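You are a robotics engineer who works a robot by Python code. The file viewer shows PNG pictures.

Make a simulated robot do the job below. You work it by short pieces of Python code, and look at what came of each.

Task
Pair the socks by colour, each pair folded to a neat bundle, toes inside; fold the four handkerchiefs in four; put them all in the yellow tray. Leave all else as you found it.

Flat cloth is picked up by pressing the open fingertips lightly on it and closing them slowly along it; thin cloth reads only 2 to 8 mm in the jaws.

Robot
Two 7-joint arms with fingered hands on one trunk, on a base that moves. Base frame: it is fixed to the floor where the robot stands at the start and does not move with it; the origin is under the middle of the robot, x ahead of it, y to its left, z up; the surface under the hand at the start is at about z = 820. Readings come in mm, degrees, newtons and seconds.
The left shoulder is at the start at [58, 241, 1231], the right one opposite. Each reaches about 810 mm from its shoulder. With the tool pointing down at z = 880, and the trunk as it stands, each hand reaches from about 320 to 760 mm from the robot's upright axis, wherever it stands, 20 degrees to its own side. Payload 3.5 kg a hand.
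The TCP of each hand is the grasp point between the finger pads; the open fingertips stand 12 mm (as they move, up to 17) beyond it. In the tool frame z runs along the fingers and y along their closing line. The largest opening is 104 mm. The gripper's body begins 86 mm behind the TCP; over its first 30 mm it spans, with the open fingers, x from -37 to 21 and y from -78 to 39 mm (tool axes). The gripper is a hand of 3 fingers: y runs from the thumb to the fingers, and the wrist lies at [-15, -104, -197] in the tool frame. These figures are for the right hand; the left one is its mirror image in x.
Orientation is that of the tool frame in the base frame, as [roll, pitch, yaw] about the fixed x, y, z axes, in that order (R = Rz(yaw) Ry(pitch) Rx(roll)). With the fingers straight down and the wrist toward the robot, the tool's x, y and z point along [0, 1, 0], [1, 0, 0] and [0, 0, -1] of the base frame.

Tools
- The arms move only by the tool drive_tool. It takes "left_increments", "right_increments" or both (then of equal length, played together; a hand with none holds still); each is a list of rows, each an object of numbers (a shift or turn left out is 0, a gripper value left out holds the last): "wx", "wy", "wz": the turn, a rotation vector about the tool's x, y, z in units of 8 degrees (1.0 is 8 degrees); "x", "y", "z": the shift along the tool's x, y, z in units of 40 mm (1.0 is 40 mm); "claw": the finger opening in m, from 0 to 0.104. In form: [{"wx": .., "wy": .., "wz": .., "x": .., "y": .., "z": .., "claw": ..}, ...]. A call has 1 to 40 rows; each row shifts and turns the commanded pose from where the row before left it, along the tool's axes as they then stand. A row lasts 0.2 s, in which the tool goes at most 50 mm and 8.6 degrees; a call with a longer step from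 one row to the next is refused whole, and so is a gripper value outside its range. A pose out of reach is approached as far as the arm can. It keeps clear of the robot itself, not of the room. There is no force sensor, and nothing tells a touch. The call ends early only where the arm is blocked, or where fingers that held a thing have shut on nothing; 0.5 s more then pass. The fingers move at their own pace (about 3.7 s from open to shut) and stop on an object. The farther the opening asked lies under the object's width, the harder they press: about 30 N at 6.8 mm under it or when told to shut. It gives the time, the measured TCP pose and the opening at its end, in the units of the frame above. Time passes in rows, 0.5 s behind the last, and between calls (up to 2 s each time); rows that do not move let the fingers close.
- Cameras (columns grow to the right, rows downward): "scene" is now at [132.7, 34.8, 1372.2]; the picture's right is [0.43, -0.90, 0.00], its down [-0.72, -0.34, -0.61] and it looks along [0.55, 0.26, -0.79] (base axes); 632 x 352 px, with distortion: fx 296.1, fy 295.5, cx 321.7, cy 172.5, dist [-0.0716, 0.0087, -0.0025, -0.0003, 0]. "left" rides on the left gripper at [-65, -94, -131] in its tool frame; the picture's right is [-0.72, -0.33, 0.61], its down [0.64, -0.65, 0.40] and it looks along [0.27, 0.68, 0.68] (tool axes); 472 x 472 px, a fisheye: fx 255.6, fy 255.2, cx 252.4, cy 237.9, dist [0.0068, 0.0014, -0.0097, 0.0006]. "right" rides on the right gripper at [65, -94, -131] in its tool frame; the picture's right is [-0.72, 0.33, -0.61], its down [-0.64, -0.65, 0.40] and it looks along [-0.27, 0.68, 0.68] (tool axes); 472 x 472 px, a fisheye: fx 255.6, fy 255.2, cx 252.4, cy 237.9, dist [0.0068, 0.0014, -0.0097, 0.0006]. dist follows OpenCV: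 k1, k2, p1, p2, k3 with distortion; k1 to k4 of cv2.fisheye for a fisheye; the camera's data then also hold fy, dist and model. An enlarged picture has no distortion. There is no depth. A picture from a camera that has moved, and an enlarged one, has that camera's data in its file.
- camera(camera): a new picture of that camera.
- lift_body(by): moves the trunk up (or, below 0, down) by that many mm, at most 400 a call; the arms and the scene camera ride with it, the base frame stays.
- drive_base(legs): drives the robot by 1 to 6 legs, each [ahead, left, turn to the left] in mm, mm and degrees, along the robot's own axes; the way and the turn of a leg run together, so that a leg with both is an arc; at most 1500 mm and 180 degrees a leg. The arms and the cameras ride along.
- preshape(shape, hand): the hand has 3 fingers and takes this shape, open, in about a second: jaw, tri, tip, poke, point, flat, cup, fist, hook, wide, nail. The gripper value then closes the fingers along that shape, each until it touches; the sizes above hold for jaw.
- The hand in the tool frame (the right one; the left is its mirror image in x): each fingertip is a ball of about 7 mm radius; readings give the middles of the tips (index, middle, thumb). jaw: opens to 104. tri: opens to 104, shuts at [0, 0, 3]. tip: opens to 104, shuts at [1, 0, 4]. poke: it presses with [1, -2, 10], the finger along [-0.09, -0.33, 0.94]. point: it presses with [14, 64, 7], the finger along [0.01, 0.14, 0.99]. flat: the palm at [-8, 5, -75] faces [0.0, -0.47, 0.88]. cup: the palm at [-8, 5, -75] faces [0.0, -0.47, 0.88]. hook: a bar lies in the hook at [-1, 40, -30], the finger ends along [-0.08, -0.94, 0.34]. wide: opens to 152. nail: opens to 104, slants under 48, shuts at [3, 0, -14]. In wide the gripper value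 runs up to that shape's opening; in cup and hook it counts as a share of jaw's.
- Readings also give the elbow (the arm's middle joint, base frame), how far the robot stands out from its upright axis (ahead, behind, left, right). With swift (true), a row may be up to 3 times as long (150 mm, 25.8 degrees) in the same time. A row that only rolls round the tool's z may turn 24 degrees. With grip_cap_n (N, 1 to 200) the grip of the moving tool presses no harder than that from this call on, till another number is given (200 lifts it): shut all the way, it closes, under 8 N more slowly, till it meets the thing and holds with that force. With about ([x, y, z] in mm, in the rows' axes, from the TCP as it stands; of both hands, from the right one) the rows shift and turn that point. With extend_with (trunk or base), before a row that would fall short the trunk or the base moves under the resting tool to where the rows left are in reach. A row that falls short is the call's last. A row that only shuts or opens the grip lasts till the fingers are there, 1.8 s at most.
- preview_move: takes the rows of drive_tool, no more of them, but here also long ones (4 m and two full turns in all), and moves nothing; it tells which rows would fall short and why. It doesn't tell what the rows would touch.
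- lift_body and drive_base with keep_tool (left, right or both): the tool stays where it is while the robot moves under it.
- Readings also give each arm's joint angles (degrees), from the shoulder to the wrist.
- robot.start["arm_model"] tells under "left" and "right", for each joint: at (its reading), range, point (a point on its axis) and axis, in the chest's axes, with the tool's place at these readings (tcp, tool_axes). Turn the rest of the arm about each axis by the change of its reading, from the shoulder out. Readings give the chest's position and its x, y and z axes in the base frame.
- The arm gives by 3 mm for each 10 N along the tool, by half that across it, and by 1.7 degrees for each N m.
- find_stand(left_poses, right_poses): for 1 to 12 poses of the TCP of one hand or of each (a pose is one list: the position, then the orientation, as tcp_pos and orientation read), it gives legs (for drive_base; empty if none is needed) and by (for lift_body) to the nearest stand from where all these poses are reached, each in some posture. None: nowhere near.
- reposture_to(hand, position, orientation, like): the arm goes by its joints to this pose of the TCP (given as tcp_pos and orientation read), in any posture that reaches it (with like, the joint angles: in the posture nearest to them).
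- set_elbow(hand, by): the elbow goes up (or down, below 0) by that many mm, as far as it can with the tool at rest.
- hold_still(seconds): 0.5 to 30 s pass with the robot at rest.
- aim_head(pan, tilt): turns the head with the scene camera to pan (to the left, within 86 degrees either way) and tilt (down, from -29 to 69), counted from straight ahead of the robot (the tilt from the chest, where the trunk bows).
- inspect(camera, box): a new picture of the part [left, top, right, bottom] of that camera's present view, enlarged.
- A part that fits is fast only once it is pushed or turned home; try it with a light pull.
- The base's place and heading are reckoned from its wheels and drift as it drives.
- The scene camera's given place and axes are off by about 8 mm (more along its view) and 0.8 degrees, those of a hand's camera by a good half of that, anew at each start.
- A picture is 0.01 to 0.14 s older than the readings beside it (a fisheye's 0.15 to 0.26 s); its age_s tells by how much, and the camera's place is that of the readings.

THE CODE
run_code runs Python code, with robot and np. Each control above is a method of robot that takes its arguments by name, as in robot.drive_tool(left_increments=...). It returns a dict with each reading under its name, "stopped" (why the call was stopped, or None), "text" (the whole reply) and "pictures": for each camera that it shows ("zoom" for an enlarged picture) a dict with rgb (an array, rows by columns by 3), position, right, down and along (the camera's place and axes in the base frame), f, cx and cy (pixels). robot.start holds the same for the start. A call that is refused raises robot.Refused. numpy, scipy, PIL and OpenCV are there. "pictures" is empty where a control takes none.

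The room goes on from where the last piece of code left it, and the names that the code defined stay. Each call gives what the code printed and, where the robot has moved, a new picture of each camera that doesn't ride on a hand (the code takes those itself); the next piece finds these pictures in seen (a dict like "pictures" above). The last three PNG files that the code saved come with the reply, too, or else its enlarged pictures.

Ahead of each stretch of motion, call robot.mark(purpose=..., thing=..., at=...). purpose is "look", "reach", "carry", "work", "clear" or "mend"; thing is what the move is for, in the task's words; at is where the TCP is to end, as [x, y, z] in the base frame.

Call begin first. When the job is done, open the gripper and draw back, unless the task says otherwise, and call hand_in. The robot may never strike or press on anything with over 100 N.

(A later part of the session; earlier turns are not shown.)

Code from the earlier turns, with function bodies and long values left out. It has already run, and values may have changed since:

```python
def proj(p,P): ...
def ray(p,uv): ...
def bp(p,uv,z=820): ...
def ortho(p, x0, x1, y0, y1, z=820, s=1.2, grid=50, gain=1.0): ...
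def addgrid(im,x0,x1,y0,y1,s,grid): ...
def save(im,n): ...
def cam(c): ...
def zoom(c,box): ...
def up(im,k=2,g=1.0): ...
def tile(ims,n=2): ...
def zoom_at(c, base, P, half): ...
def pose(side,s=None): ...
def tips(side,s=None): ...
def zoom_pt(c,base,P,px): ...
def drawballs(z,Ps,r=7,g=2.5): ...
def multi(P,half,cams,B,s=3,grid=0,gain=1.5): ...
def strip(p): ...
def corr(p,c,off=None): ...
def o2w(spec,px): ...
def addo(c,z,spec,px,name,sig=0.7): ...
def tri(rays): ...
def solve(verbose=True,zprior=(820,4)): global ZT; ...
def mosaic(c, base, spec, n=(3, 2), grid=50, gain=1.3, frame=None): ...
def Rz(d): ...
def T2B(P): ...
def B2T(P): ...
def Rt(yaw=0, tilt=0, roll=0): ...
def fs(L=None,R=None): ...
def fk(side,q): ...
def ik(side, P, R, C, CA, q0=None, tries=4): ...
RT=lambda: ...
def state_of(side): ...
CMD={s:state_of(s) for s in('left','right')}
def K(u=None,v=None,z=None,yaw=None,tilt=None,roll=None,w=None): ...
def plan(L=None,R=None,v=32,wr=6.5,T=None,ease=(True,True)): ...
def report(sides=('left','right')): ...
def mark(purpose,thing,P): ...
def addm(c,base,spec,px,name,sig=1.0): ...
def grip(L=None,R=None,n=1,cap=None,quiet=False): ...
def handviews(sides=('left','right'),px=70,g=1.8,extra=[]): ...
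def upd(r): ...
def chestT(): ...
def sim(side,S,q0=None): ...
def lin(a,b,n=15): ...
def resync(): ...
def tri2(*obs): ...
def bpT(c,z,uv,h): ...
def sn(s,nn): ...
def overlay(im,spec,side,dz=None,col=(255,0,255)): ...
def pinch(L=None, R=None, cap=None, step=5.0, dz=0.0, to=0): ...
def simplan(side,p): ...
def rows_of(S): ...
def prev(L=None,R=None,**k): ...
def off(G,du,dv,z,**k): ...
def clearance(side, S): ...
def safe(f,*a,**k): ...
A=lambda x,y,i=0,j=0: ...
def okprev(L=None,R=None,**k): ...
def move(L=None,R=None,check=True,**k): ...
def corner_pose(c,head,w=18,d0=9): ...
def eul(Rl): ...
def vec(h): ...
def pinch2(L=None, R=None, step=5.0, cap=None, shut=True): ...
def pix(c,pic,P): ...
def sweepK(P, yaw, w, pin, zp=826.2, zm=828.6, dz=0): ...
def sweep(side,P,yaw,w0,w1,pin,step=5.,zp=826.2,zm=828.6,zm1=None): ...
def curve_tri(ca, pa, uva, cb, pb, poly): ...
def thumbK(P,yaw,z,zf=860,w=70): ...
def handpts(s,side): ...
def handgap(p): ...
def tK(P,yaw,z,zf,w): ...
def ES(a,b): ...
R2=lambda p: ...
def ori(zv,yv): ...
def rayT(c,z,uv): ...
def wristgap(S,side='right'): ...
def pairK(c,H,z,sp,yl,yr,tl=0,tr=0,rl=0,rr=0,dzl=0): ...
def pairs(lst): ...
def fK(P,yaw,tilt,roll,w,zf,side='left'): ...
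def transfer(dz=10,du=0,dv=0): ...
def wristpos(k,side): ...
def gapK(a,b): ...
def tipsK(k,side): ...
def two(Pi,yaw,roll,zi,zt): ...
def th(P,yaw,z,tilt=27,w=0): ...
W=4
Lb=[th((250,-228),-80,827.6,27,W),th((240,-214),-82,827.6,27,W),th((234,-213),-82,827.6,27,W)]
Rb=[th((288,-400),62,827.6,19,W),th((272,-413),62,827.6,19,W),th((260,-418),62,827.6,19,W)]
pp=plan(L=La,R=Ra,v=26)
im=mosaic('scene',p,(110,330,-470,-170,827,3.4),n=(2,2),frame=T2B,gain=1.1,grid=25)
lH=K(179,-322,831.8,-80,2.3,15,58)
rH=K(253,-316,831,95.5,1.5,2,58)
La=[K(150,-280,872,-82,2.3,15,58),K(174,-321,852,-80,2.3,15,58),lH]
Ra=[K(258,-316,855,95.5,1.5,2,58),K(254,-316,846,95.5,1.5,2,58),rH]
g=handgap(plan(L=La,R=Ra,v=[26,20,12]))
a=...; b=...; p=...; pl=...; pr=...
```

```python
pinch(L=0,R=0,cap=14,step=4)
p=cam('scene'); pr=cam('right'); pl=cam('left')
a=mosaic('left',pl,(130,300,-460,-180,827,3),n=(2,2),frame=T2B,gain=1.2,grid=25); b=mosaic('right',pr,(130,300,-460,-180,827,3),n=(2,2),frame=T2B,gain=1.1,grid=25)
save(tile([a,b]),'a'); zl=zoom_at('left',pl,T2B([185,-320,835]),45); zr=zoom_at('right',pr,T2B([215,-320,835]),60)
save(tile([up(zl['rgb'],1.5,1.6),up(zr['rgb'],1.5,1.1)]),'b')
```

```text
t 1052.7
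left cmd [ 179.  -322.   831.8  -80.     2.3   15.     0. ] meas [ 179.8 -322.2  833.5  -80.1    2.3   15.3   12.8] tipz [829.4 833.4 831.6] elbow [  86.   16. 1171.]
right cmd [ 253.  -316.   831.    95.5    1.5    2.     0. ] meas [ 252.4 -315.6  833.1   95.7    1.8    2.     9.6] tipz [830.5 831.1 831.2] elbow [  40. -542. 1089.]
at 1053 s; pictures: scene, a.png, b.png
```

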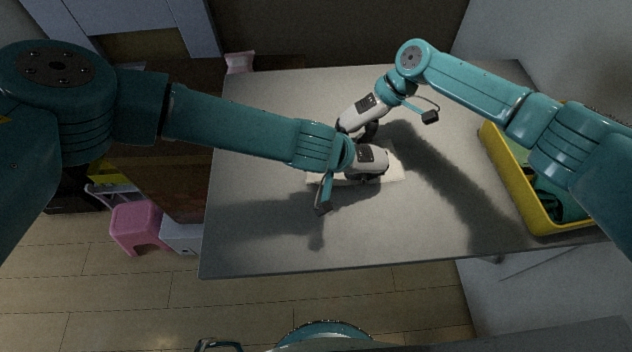

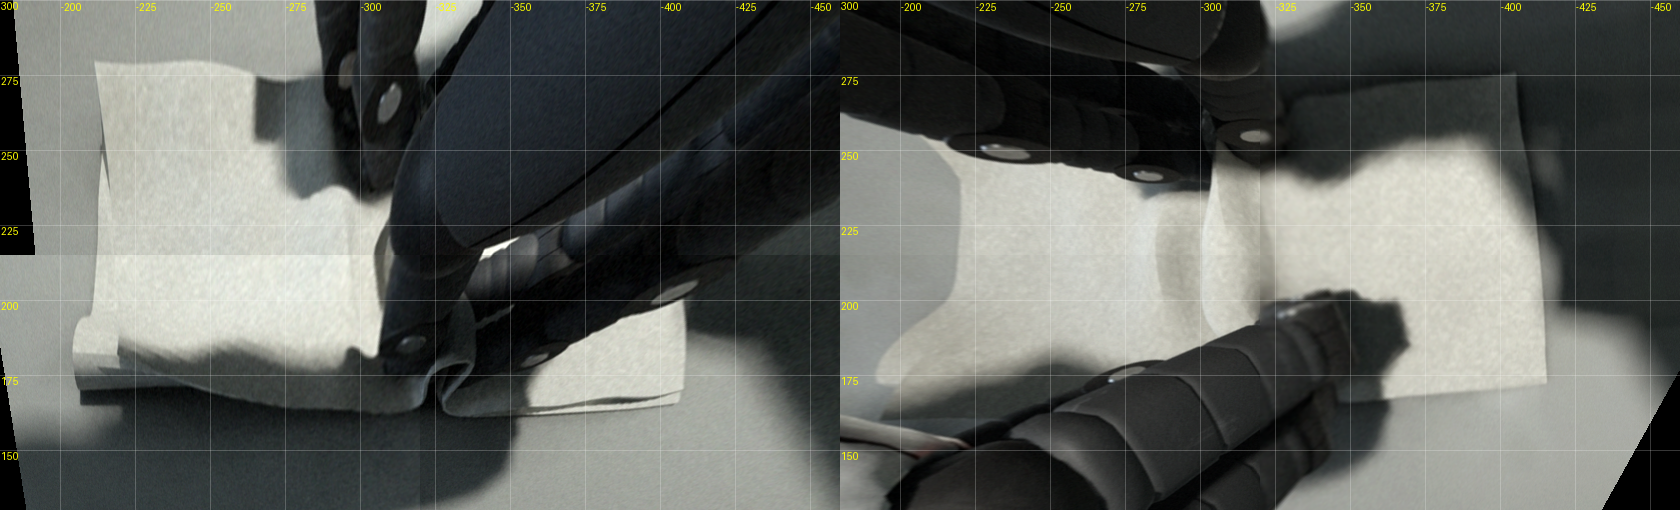

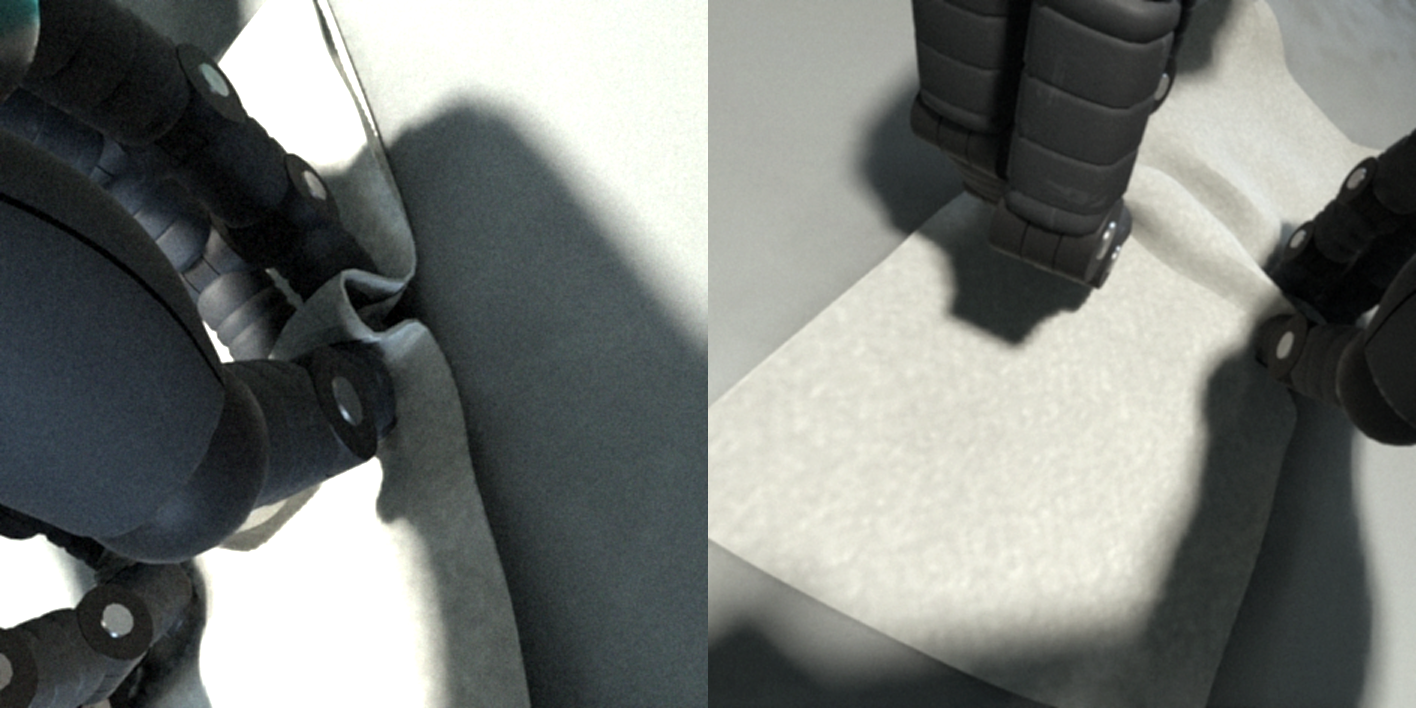

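```python
mark('work','white handkerchief',[254,-316,853])
move(L=[K(177,-322,853,-82,2,17)],R=[K(254,-316,853,95.5,1.5,3)],v=8)
p=cam('scene'); pr=cam('right'); pl=cam('left')
zl=zoom_at('left',pl,T2B([205,-310,840]),95); zr=zoom_at('right',pr,T2B([215,-325,840]),85)
save(tile([up(zl['rgb'],1.6,1.3),up(zr['rgb'],1.6,1.1)]),'b')
lT=K(173,-322,853,-84,2,22)
for rk in (K(216,-319,842,95.5,1.5,6,0),K(220,-319,842,95.5,1.5,4,0)): print(gapK(CMD['left'],rk),gapK(lT,rk))
```

```text
t 1054.3 rows 5
left cmd [ 177. -322.  853.  -82.    2.   17.    0.] meas [ 178.7 -321.4  853.   -82.1    1.8   16.9   12.6] tipz [849.5 853.1 852.8] elbow [  87.   25. 1178.]
right cmd [ 254.  -316.   853.    95.5    1.5    3.     0. ] meas [ 252.8 -316.3  852.3   95.4    1.2    2.8    5.6] tipz [849.2 849.9 851.3] elbow [  43. -549. 1097.]
10.63249930782009 14.48595283907045
13.684828384185636 18.36320915737499
at 1054 s; pictures: scene, b.png
```

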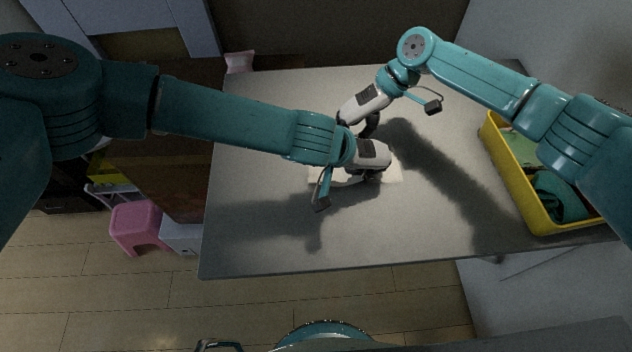

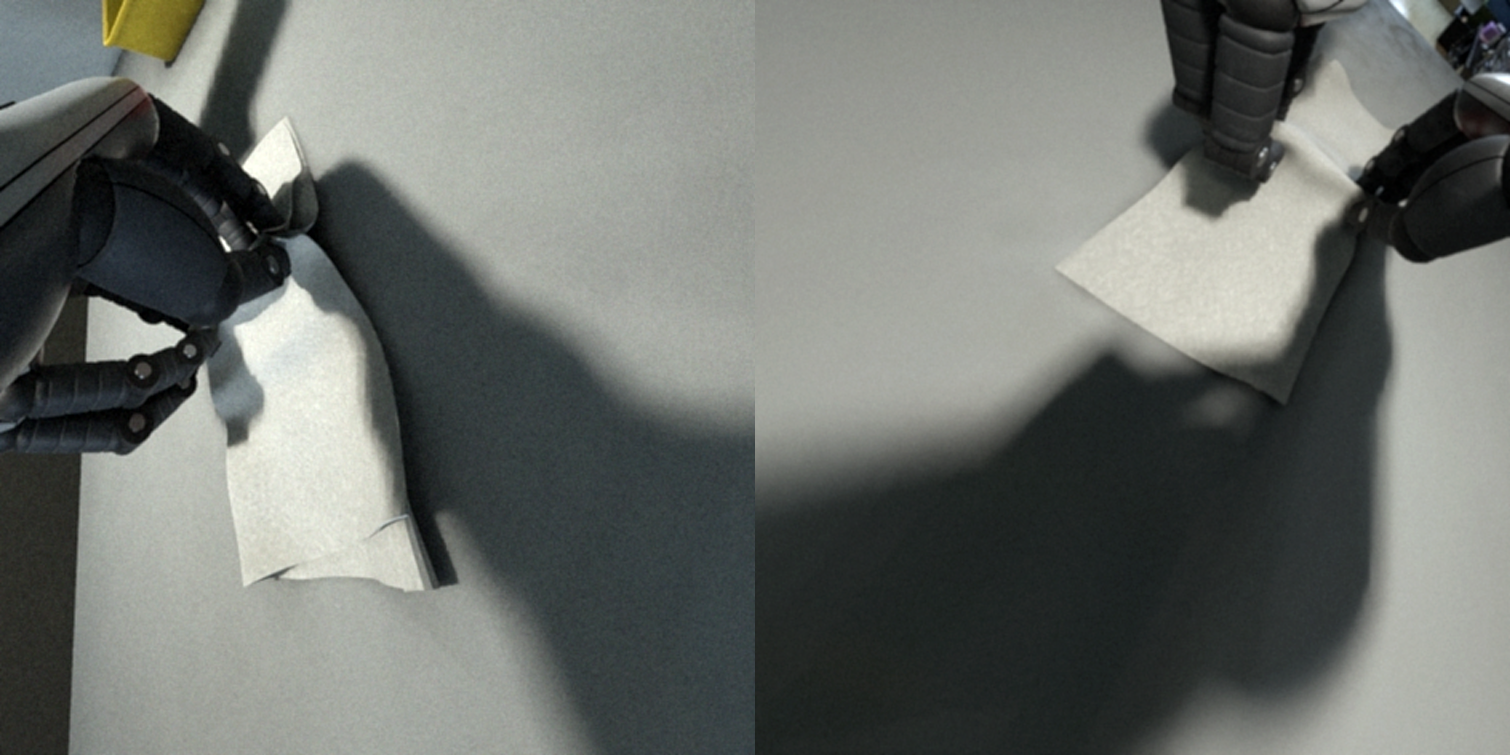

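```python
mark('reach','white handkerchief',[219,-319,846])
pinch2(R=(0,30),step=5.5)
move(L=[K(175,-322,853,-83,2,20)],R=[K(219,-319,846,95,1.5,4)],v=11)
pr=cam('right'); pl=cam('left')
zl=zoom_at('left',pl,T2B([205,-310,840]),60); zr=zoom_at('right',pr,T2B([210,-322,845]),50)
save(tile([up(zl['rgb'],1.6,1.4),up(zr['rgb'],1.6,1.2)]),'a'); print(B2T(tips('right')).round(1),B2T(tips('left')).round(1))
```

```text
t 1056.8
right cmd [ 254.  -316.   853.    95.5    1.5    3.    30. ] meas [ 254.2 -316.3  852.9   95.2    1.3    3.1   31.2] tipz [850.4 848.5 849.4] elbow [  44. -547. 1097.]
t 1058.2 rows 5
left cmd [ 175. -322.  853.  -83.    2.   20.    0.] meas [ 175.5 -322.3  853.8  -82.9    2.1   20.     7.4] tipz [849.5 854.9 852.4] elbow [  85.   29. 1170.]
right cmd [ 219.  -319.   846.    95.     1.5    4.    30. ] meas [ 219.4 -319.3  846.    94.8    1.4    4.    31.2] tipz [843.7 841.5 842.4] elbow [  27. -576. 1091.]
[[ 211.4 -297.5  843.7]
 [ 228.1 -295.8  841.5]
 [ 221.4 -342.3  842.4]] [[ 172.1 -331.7  849.5]
 [ 187.7 -331.1  854.9]
 [ 174.5 -317.   852.4]]
at 1058 s; pictures: scene, a.png
```

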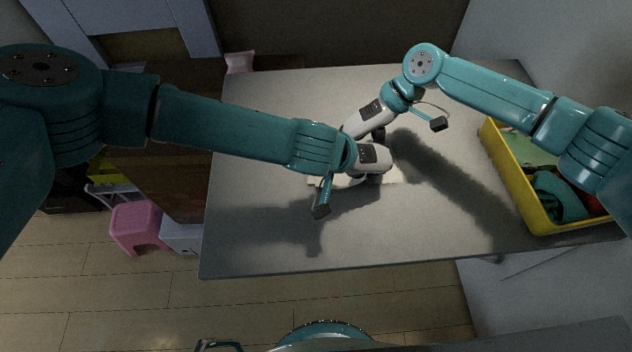

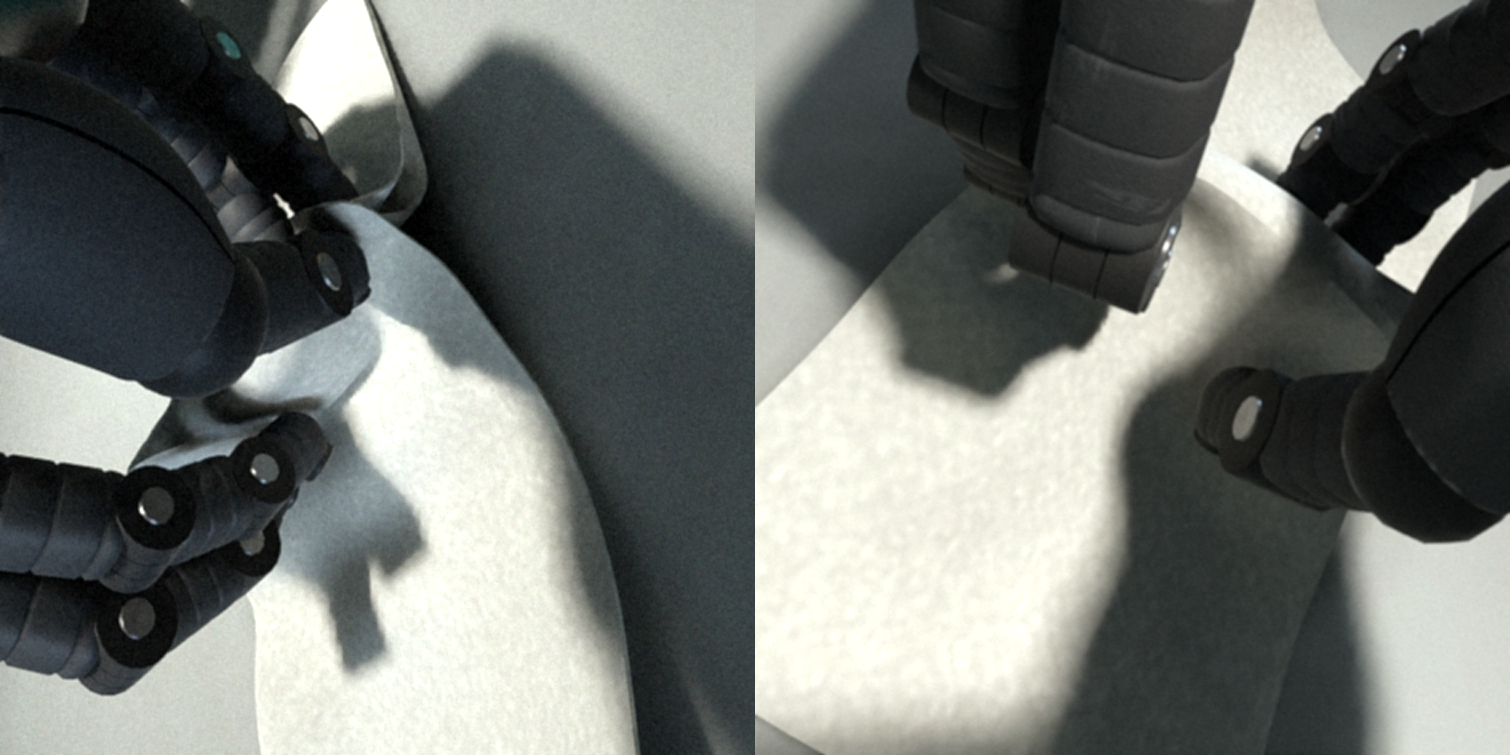

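```python
mark('reach','white handkerchief',[219,-319,841])
pinch(R=0,cap=14,step=4,dz=-5)
pr=cam('right'); pl=cam('left')
zl=zoom_at('left',pl,T2B([205,-310,840]),60); zr=zoom_at('right',pr,T2B([210,-322,845]),50)
save(tile([up(zl['rgb'],1.6,1.4),up(zr['rgb'],1.6,1.2)]),'a'); report()
```

```text
t 1061.0
right cmd [ 219.  -319.   841.    95.     1.5    4.     0. ] meas [ 218.4 -318.9  841.7   94.8    1.4    4.     8.8] tipz [839.  837.8 841.5] elbow [  26. -575. 1089.]
left cmd [ 175. -322.  853.  -83.    2.   20.    0.] meas [ 175.6 -322.4  853.5  -82.8    2.1   19.9    7.2] tipz [849.2 854.  852.1] elbow [  86.   29. 1170.]
right cmd [ 219.  -319.   841.    95.     1.5    4.     0. ] meas [ 218.4 -318.9  841.7   94.8    1.4    4.     8.8] tipz [839.  837.8 841.5] elbow [  26. -575. 1089.]
at 1061 s; pictures: scene, a.png
```

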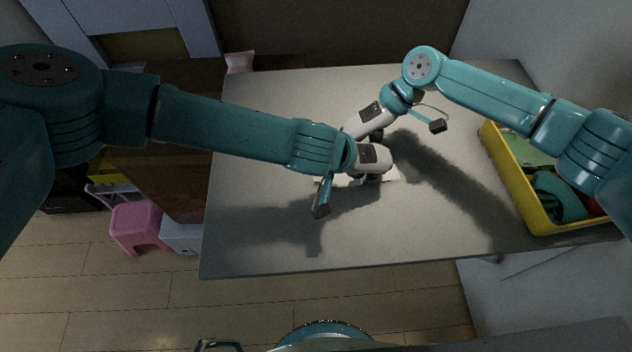

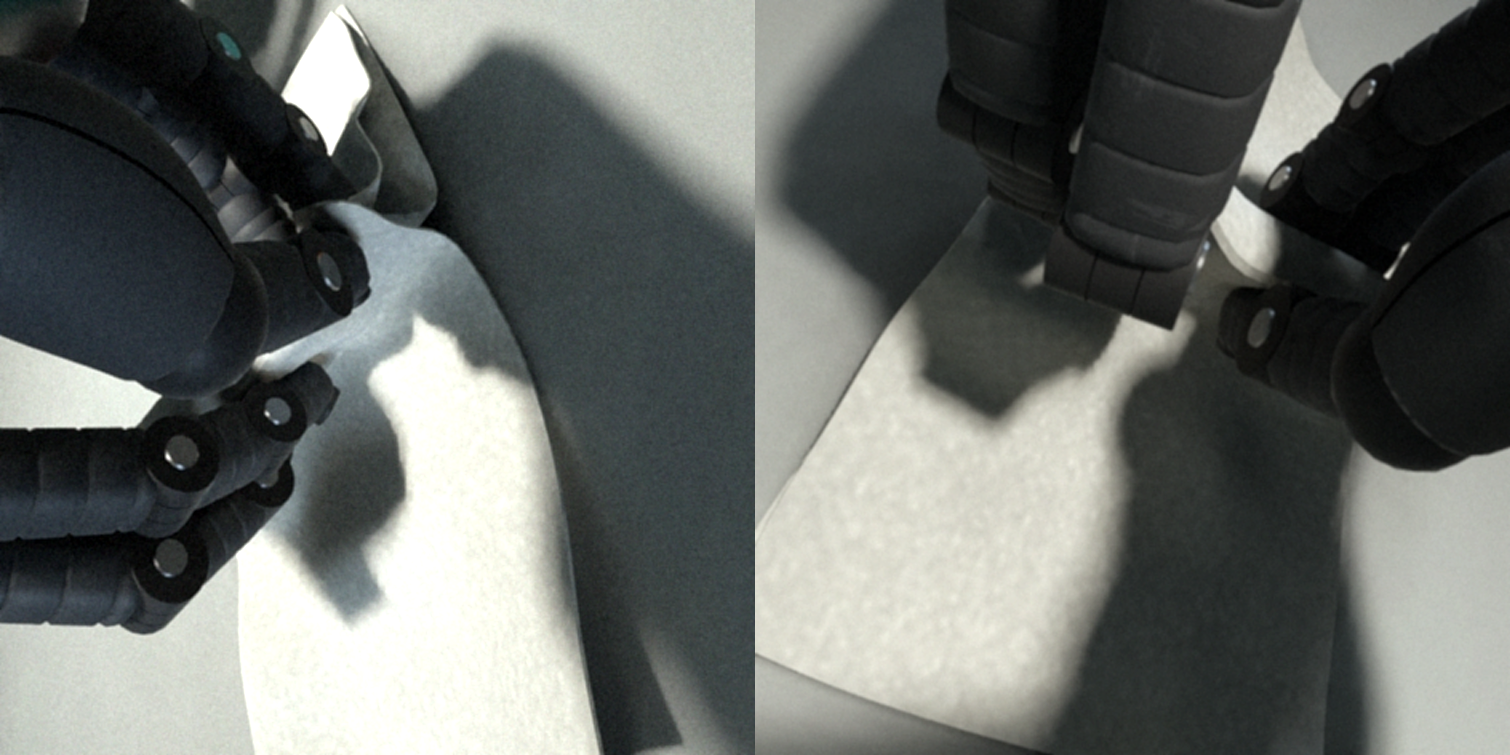

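```python
mark('clear','white handkerchief',[120,-200,905])
pinch2(L=(0,24),step=5.5)
move(L=[K(150,-324,866,-83,2,20,30),K(112,-285,885,-74,2,14,60),K(100,-190,905,-58,1,6,60)],v=24)
p=cam('scene'); pr=cam('right'); pl=cam('left')
zs=zoom_at('scene',p,T2B([205,-315,835]),110); save(up(zs['rgb'],1.8,1.15),'a')
zl=zoom_at('left',pl,T2B([195,-315,835]),90); zr=zoom_at('right',pr,T2B([200,-322,835]),80)
save(tile([up(zl['rgb'],1.6,1.2),up(zr['rgb'],1.6,1.1)]),'b'); report()
```

```text
t 1062.9
left cmd [ 175. -322.  853.  -83.    2.   20.   24.] meas [ 175.5 -322.4  853.7  -82.8    2.1   19.9   23.2] tipz [847.8 854.2 849.8] elbow [  85.   29. 1170.]
t 1065.3 rows 10
left cmd [ 100. -190.  905.  -58.    1.    6.   60.] meas [  99.6 -190.1  906.   -58.2    1.1    6.    59. ] tipz [901.7 903.6 902.6] elbow [  53.  167. 1180.]
left cmd [ 100. -190.  905.  -58.    1.    6.   60.] meas [  99.6 -190.1  906.   -58.2    1.1    6.    59. ] tipz [901.7 903.6 902.6] elbow [  53.  167. 1180.]
right cmd [ 219.  -319.   841.    95.     1.5    4.     0. ] meas [ 218.6 -318.9  841.1   94.8    1.4    4.     7.6] tipz [838.4 837.6 839.8] elbow [  26. -575. 1089.]
at 1065 s; pictures: scene, a.png, b.png
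```

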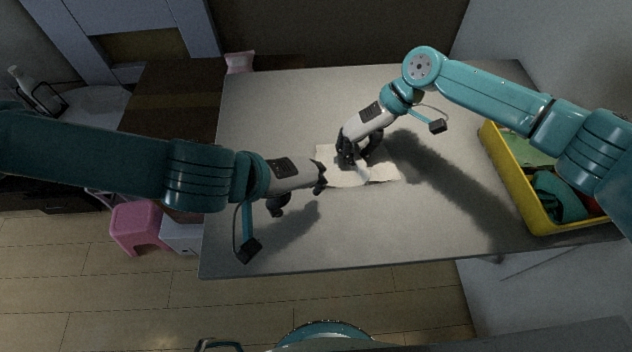

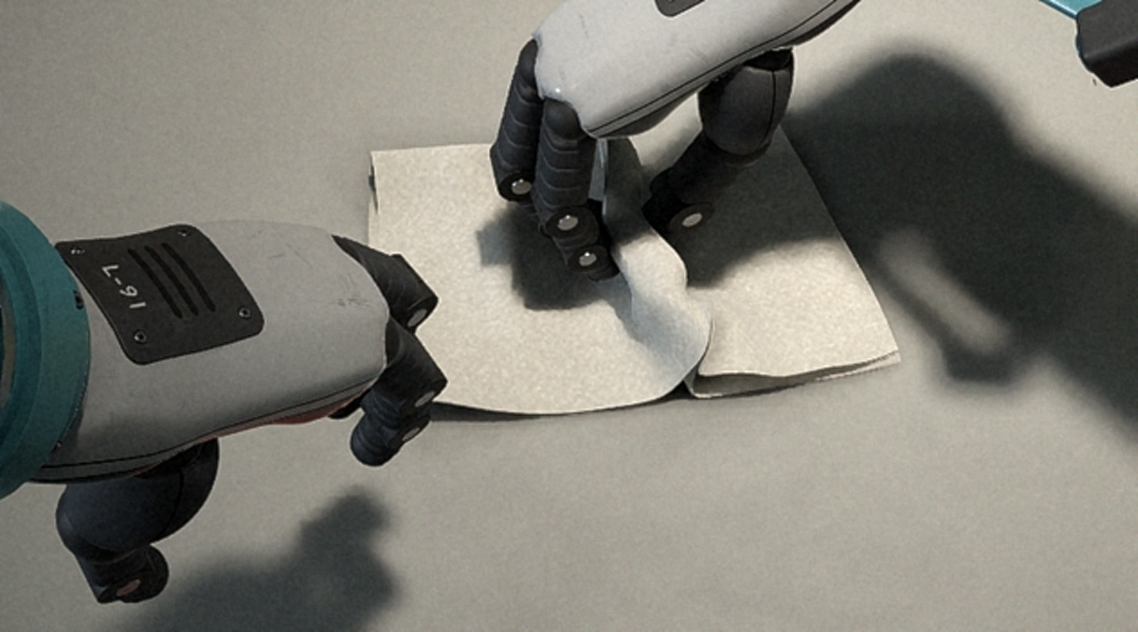

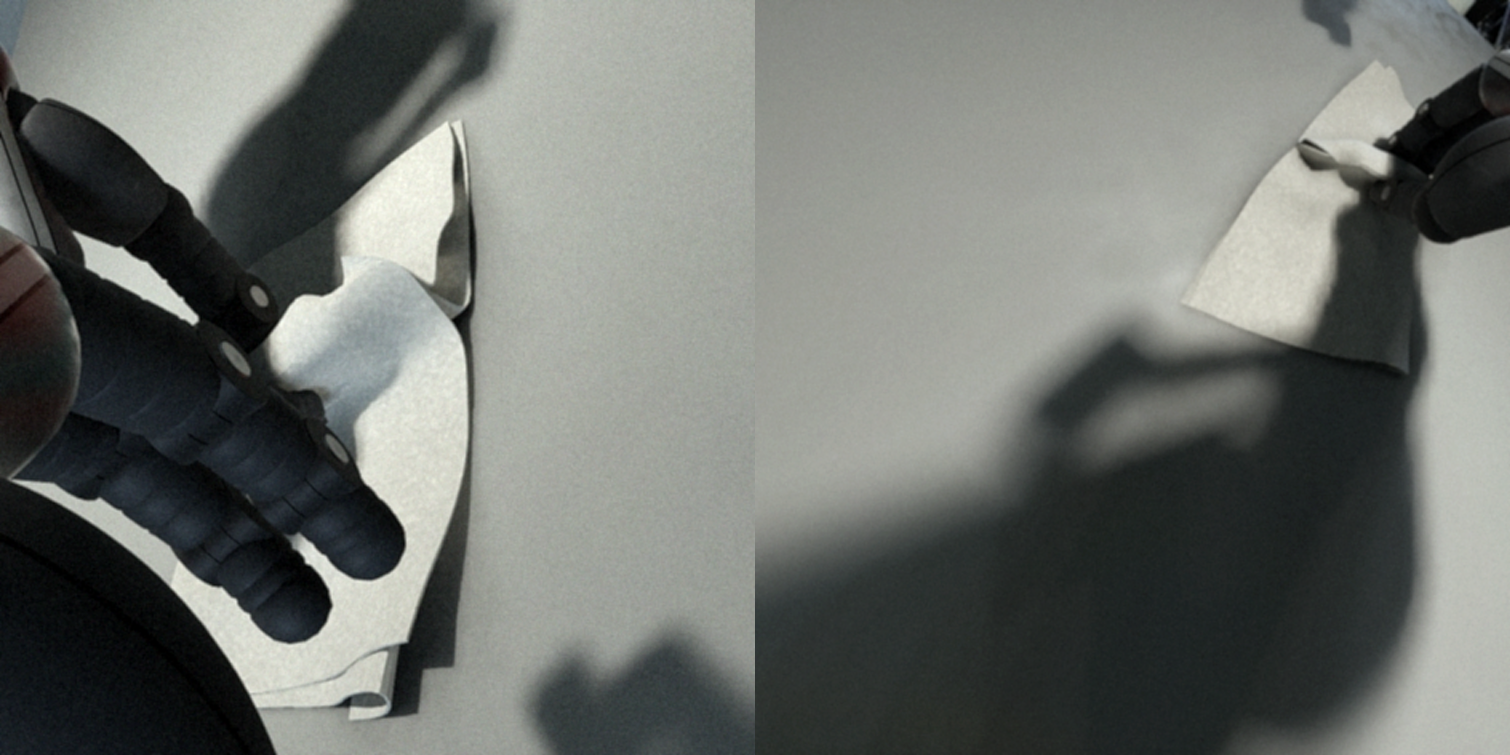

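```python
mark('carry','white handkerchief',[219,-319,892])
move(R=[K(219,-319,892,95,1,1)],v=8)
p=cam('scene'); pr=cam('right'); pl=cam('left')
zs=zoom_at('scene',p,T2B([205,-315,850]),100); save(up(zs['rgb'],1.8,1.15),'a')
zl=zoom_at('left',pl,T2B([195,-315,850]),90); zr=zoom_at('right',pr,T2B([200,-322,850]),80)
save(tile([up(zl['rgb'],1.6,1.2),up(zr['rgb'],1.6,1.1)]),'b')
```

```text
t 1067.4 rows 8
right cmd [ 219. -319.  892.   95.    1.    1.    0.] meas [ 219.  -318.9  892.    94.9    1.     1.     7.6] tipz [889.  889.  890.6] elbow [  26. -596. 1108.]
at 1068 s; pictures: scene, a.png, b.png
```

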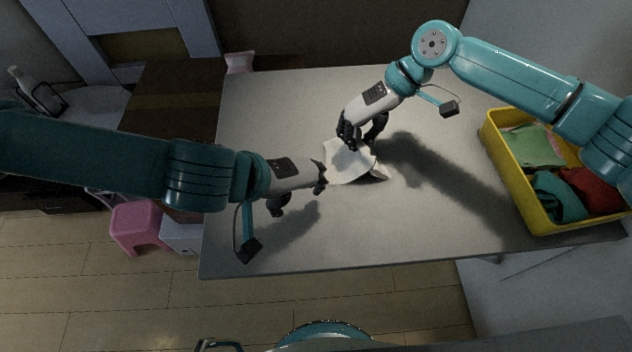

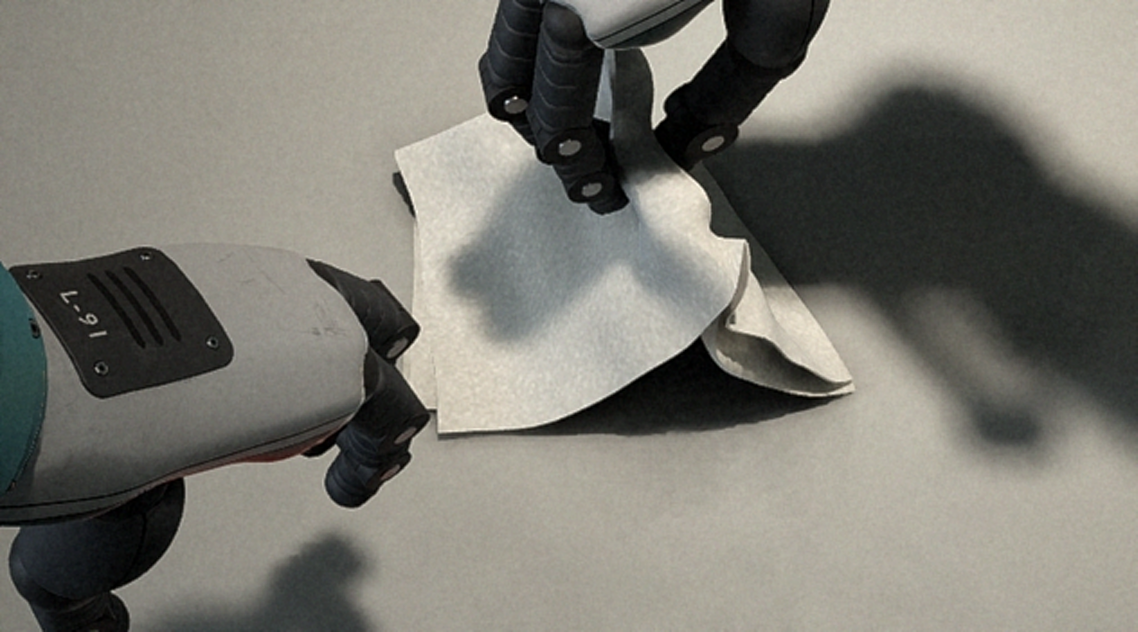

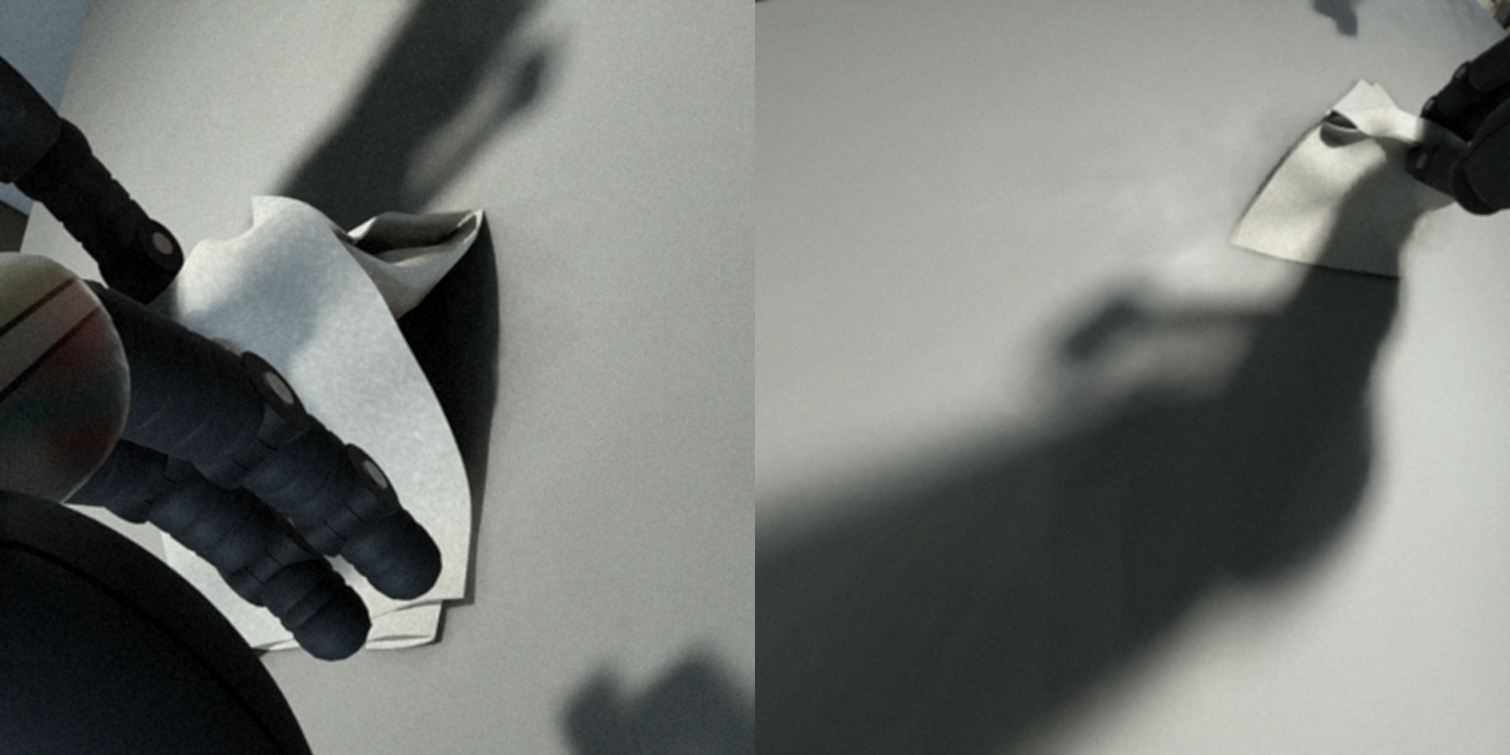

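```python
mark('carry','white handkerchief',[228,-335,968])
move(R=[K(221,-321,935,93,0.5,0),K(228,-335,968,84,0,0)],v=13)
p=cam('scene'); pr=cam('right'); pl=cam('left')
zs=zoom_at('scene',p,T2B([215,-330,915]),100); save(up(zs['rgb'],1.8,1.25),'a')
zl=zoom_at('left',pl,T2B([215,-330,905]),90); zr=zoom_at('right',pr,T2B([215,-335,910]),70)
save(tile([up(zl['rgb'],1.6,1.4),up(zr['rgb'],1.6,1.2)]),'b')
```

```text
t 1069.5 rows 8
right cmd [ 228. -335.  968.   84.    0.    0.    0.] meas [ 226.9 -335.   967.8   84.1    0.3    0.     7.6] tipz [964.6 964.8 966.5] elbow [  22. -625. 1144.]
at 1070 s; pictures: scene, a.png, b.png
```

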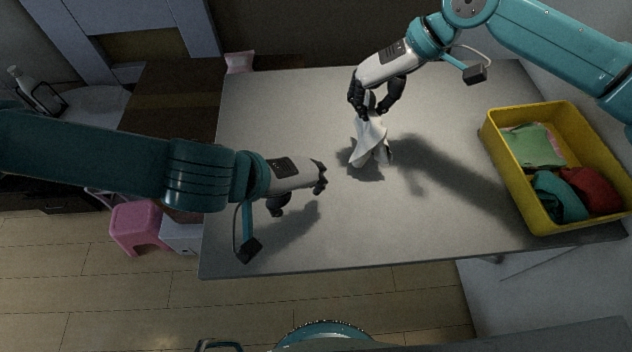

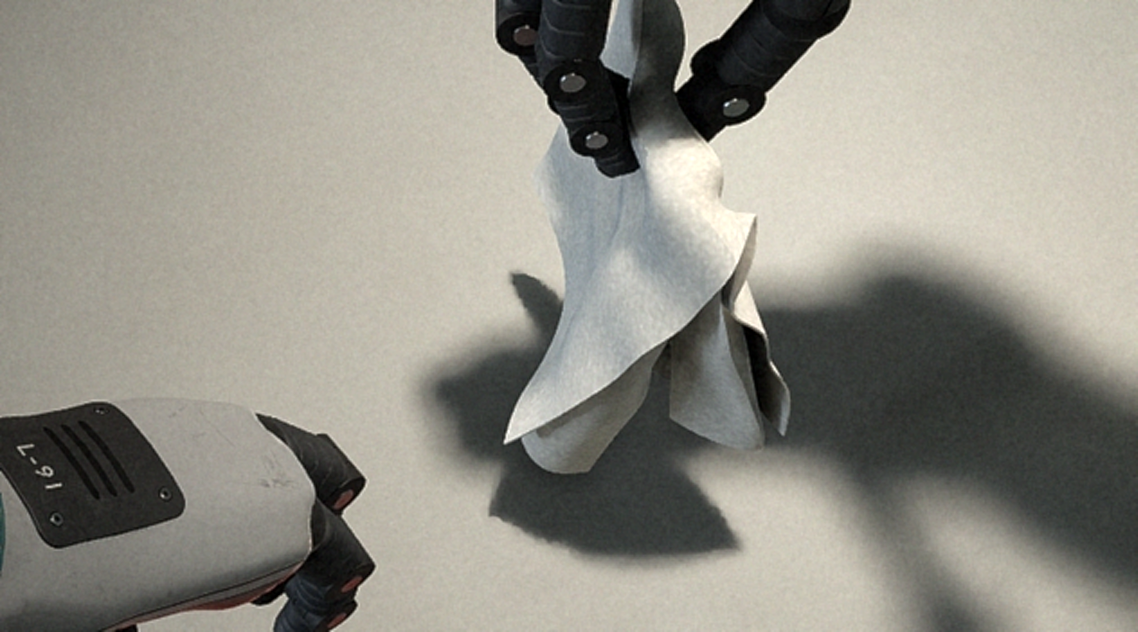

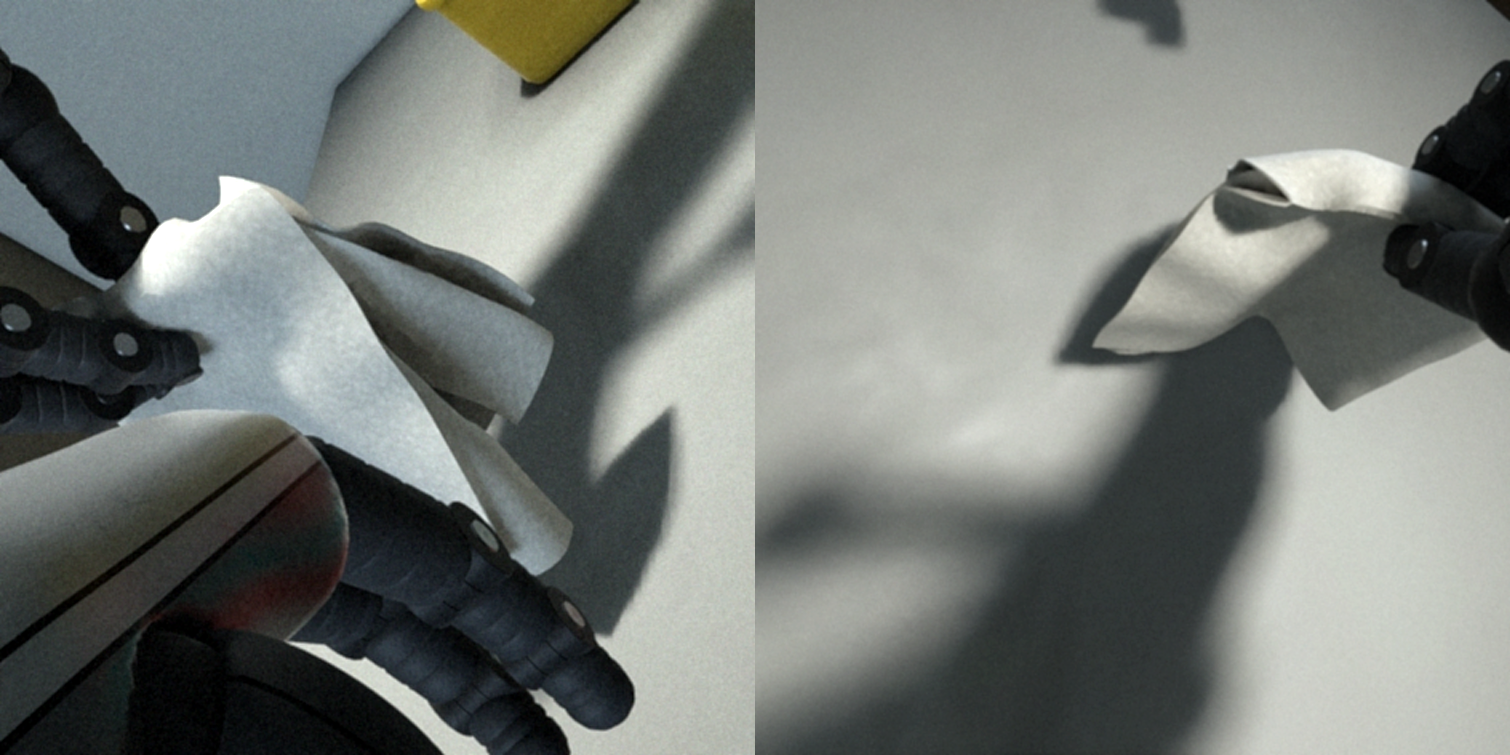

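```python
print('thumb-side near corner',tri2(('scene',zs,(783/1.8,436/1.8)),('left',zl,(534/1.6,303/1.6)),('right',zr,((1093-755)/1.6,347/1.6))))
print('thumb-side roll tip',tri2(('scene',zs,(670/1.8,413/1.8)),('left',zl,(519/1.6,423/1.6))))
print('finger-side roll tip',tri2(('scene',zs,(590/1.8,470/1.8)),('left',zl,(571/1.6,522/1.6))))
print('ridge near end',tri2(('scene',zs,(756/1.8,214/1.8)),('left',zl,(221/1.6,177/1.6)),('right',zr,((1292-755)/1.6,206/1.6))))
for h in (860,875,890): print(h,bpT('scene',zs,(504/1.8,443/1.8),h),bpT('right',zr,((1332-755)/1.6,410/1.6),h))
z=zoom_at('scene',p,T2B([190,-730,855]),140); save(up(z['rgb'],1.8,1.5),'a')
im=mosaic('scene',p,(0,330,-870,-590,855,2.8),n=(2,2),frame=T2B,gain=1.5,grid=25); save(im,'b')
```

```text
thumb-side near corner (array([ 177.8, -375.5,  881.2]), np.float64(1.0))
thumb-side roll tip (array([ 199. , -348.4,  865.6]), np.float64(0.5))
finger-side roll tip (array([ 197.8, -325. ,  839.4]), np.float64(0.6))
ridge near end (array([ 186.5, -352.6,  975.1]), np.float64(0.6))
860 [[ 196.7 -295.7  860. ]] [[ 272.6 -355.5  860. ]]
875 [[ 186.9 -293.4  875. ]] [[ 264.7 -359.5  875. ]]
890 [[ 177.1 -291.2  890. ]] [[ 256.8 -363.6  890. ]]
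at 1070 s; pictures: a.png, b.png
```

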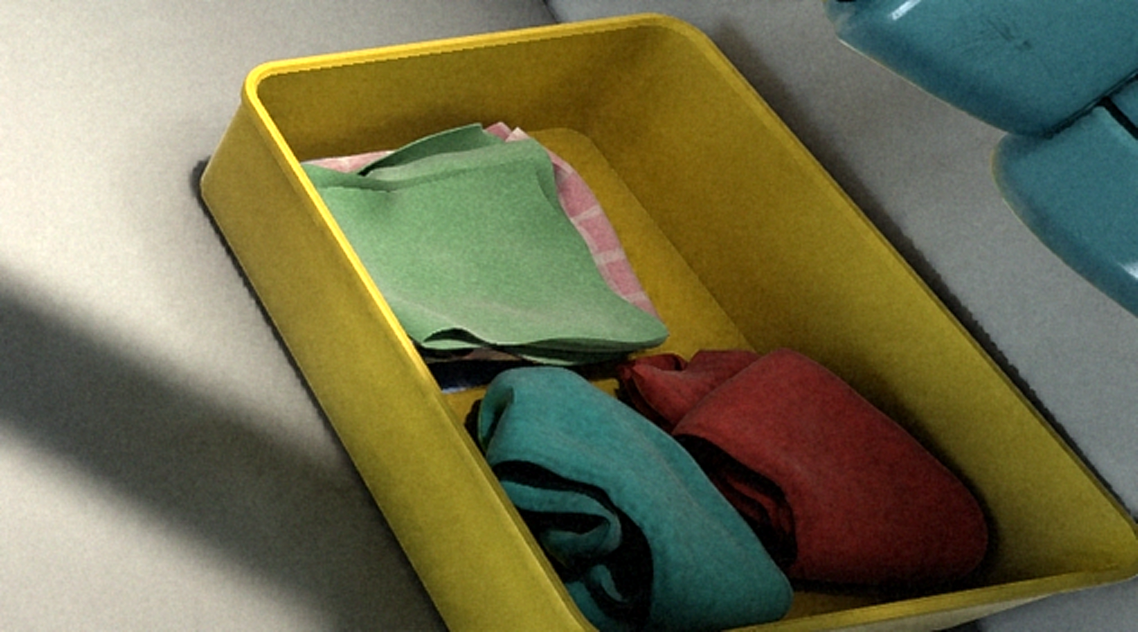

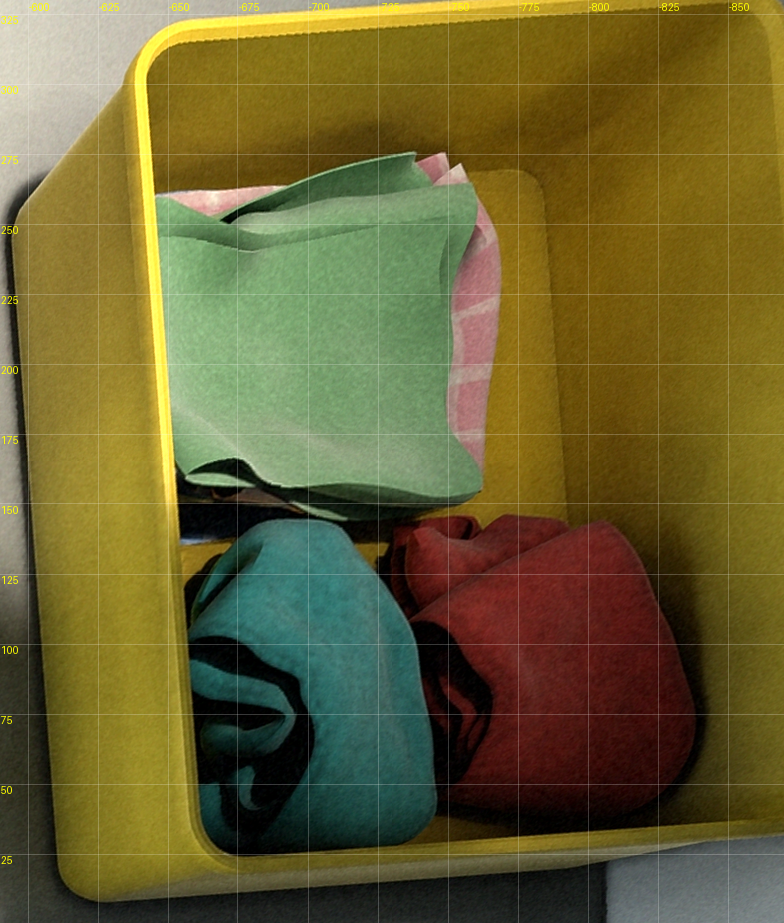

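```python
kf=[K(238,-410,992,35,0,0),K(222,-490,996,-30,-4,2),K(211,-548,985,-76,-14,5)]
lay=[K(210,-612,975,-84,-22,6),K(209,-668,966,-88,-25,6),K(208,-708,942,-88,-24,5),K(207,-736,910,-88,-18,3),K(207,-752,878,-87,-8,1)]
pp=plan(R=kf+lay,v=22); print(clearance('right',pp['right'][1]), wristgap(pp['right'][1]).min()); prev(R=kf+lay,v=22)
```

```text
-816 104.0
38 rows ['every row is in reach']
right max err 0.5 elbow v min -729.0 end [ -87. -716. 1145.] q [ 57.  65. -62.  81.  47. -85. 105.]
at 1070 s; pictures: scene
```

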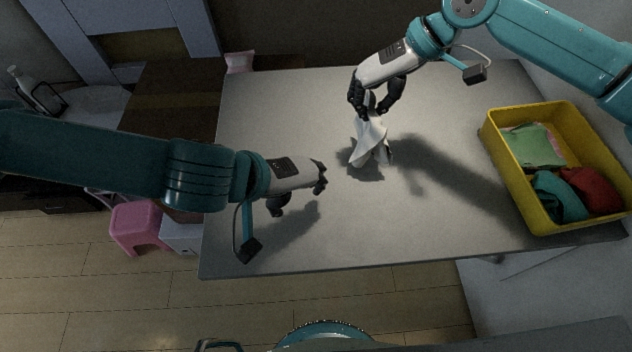

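```python
mark('carry','white handkerchief',[207,-752,878])
move(R=kf,v=24)
p=cam('scene'); pr=cam('right'); pl=cam('left')
zs=zoom_at('scene',p,T2B([211,-548,925]),110); save(up(zs['rgb'],1.6,1.3),'a')
zl=zoom_at('left',pl,T2B([211,-548,925]),110)
save(tile([up(zl['rgb'],1.6,1.3),up(pr['rgb'],1.6,1.3)]),'b')
```

```text
t 1075.8 rows 27
right cmd [ 211. -548.  985.  -76.  -14.    5.    0.] meas [ 210.2 -547.6  985.   -76.1  -13.9    4.9    7.6] tipz [979.7 979.  985.1] elbow [ -38. -689. 1157.]
at 1076 s; pictures: scene, a.png, b.png
```

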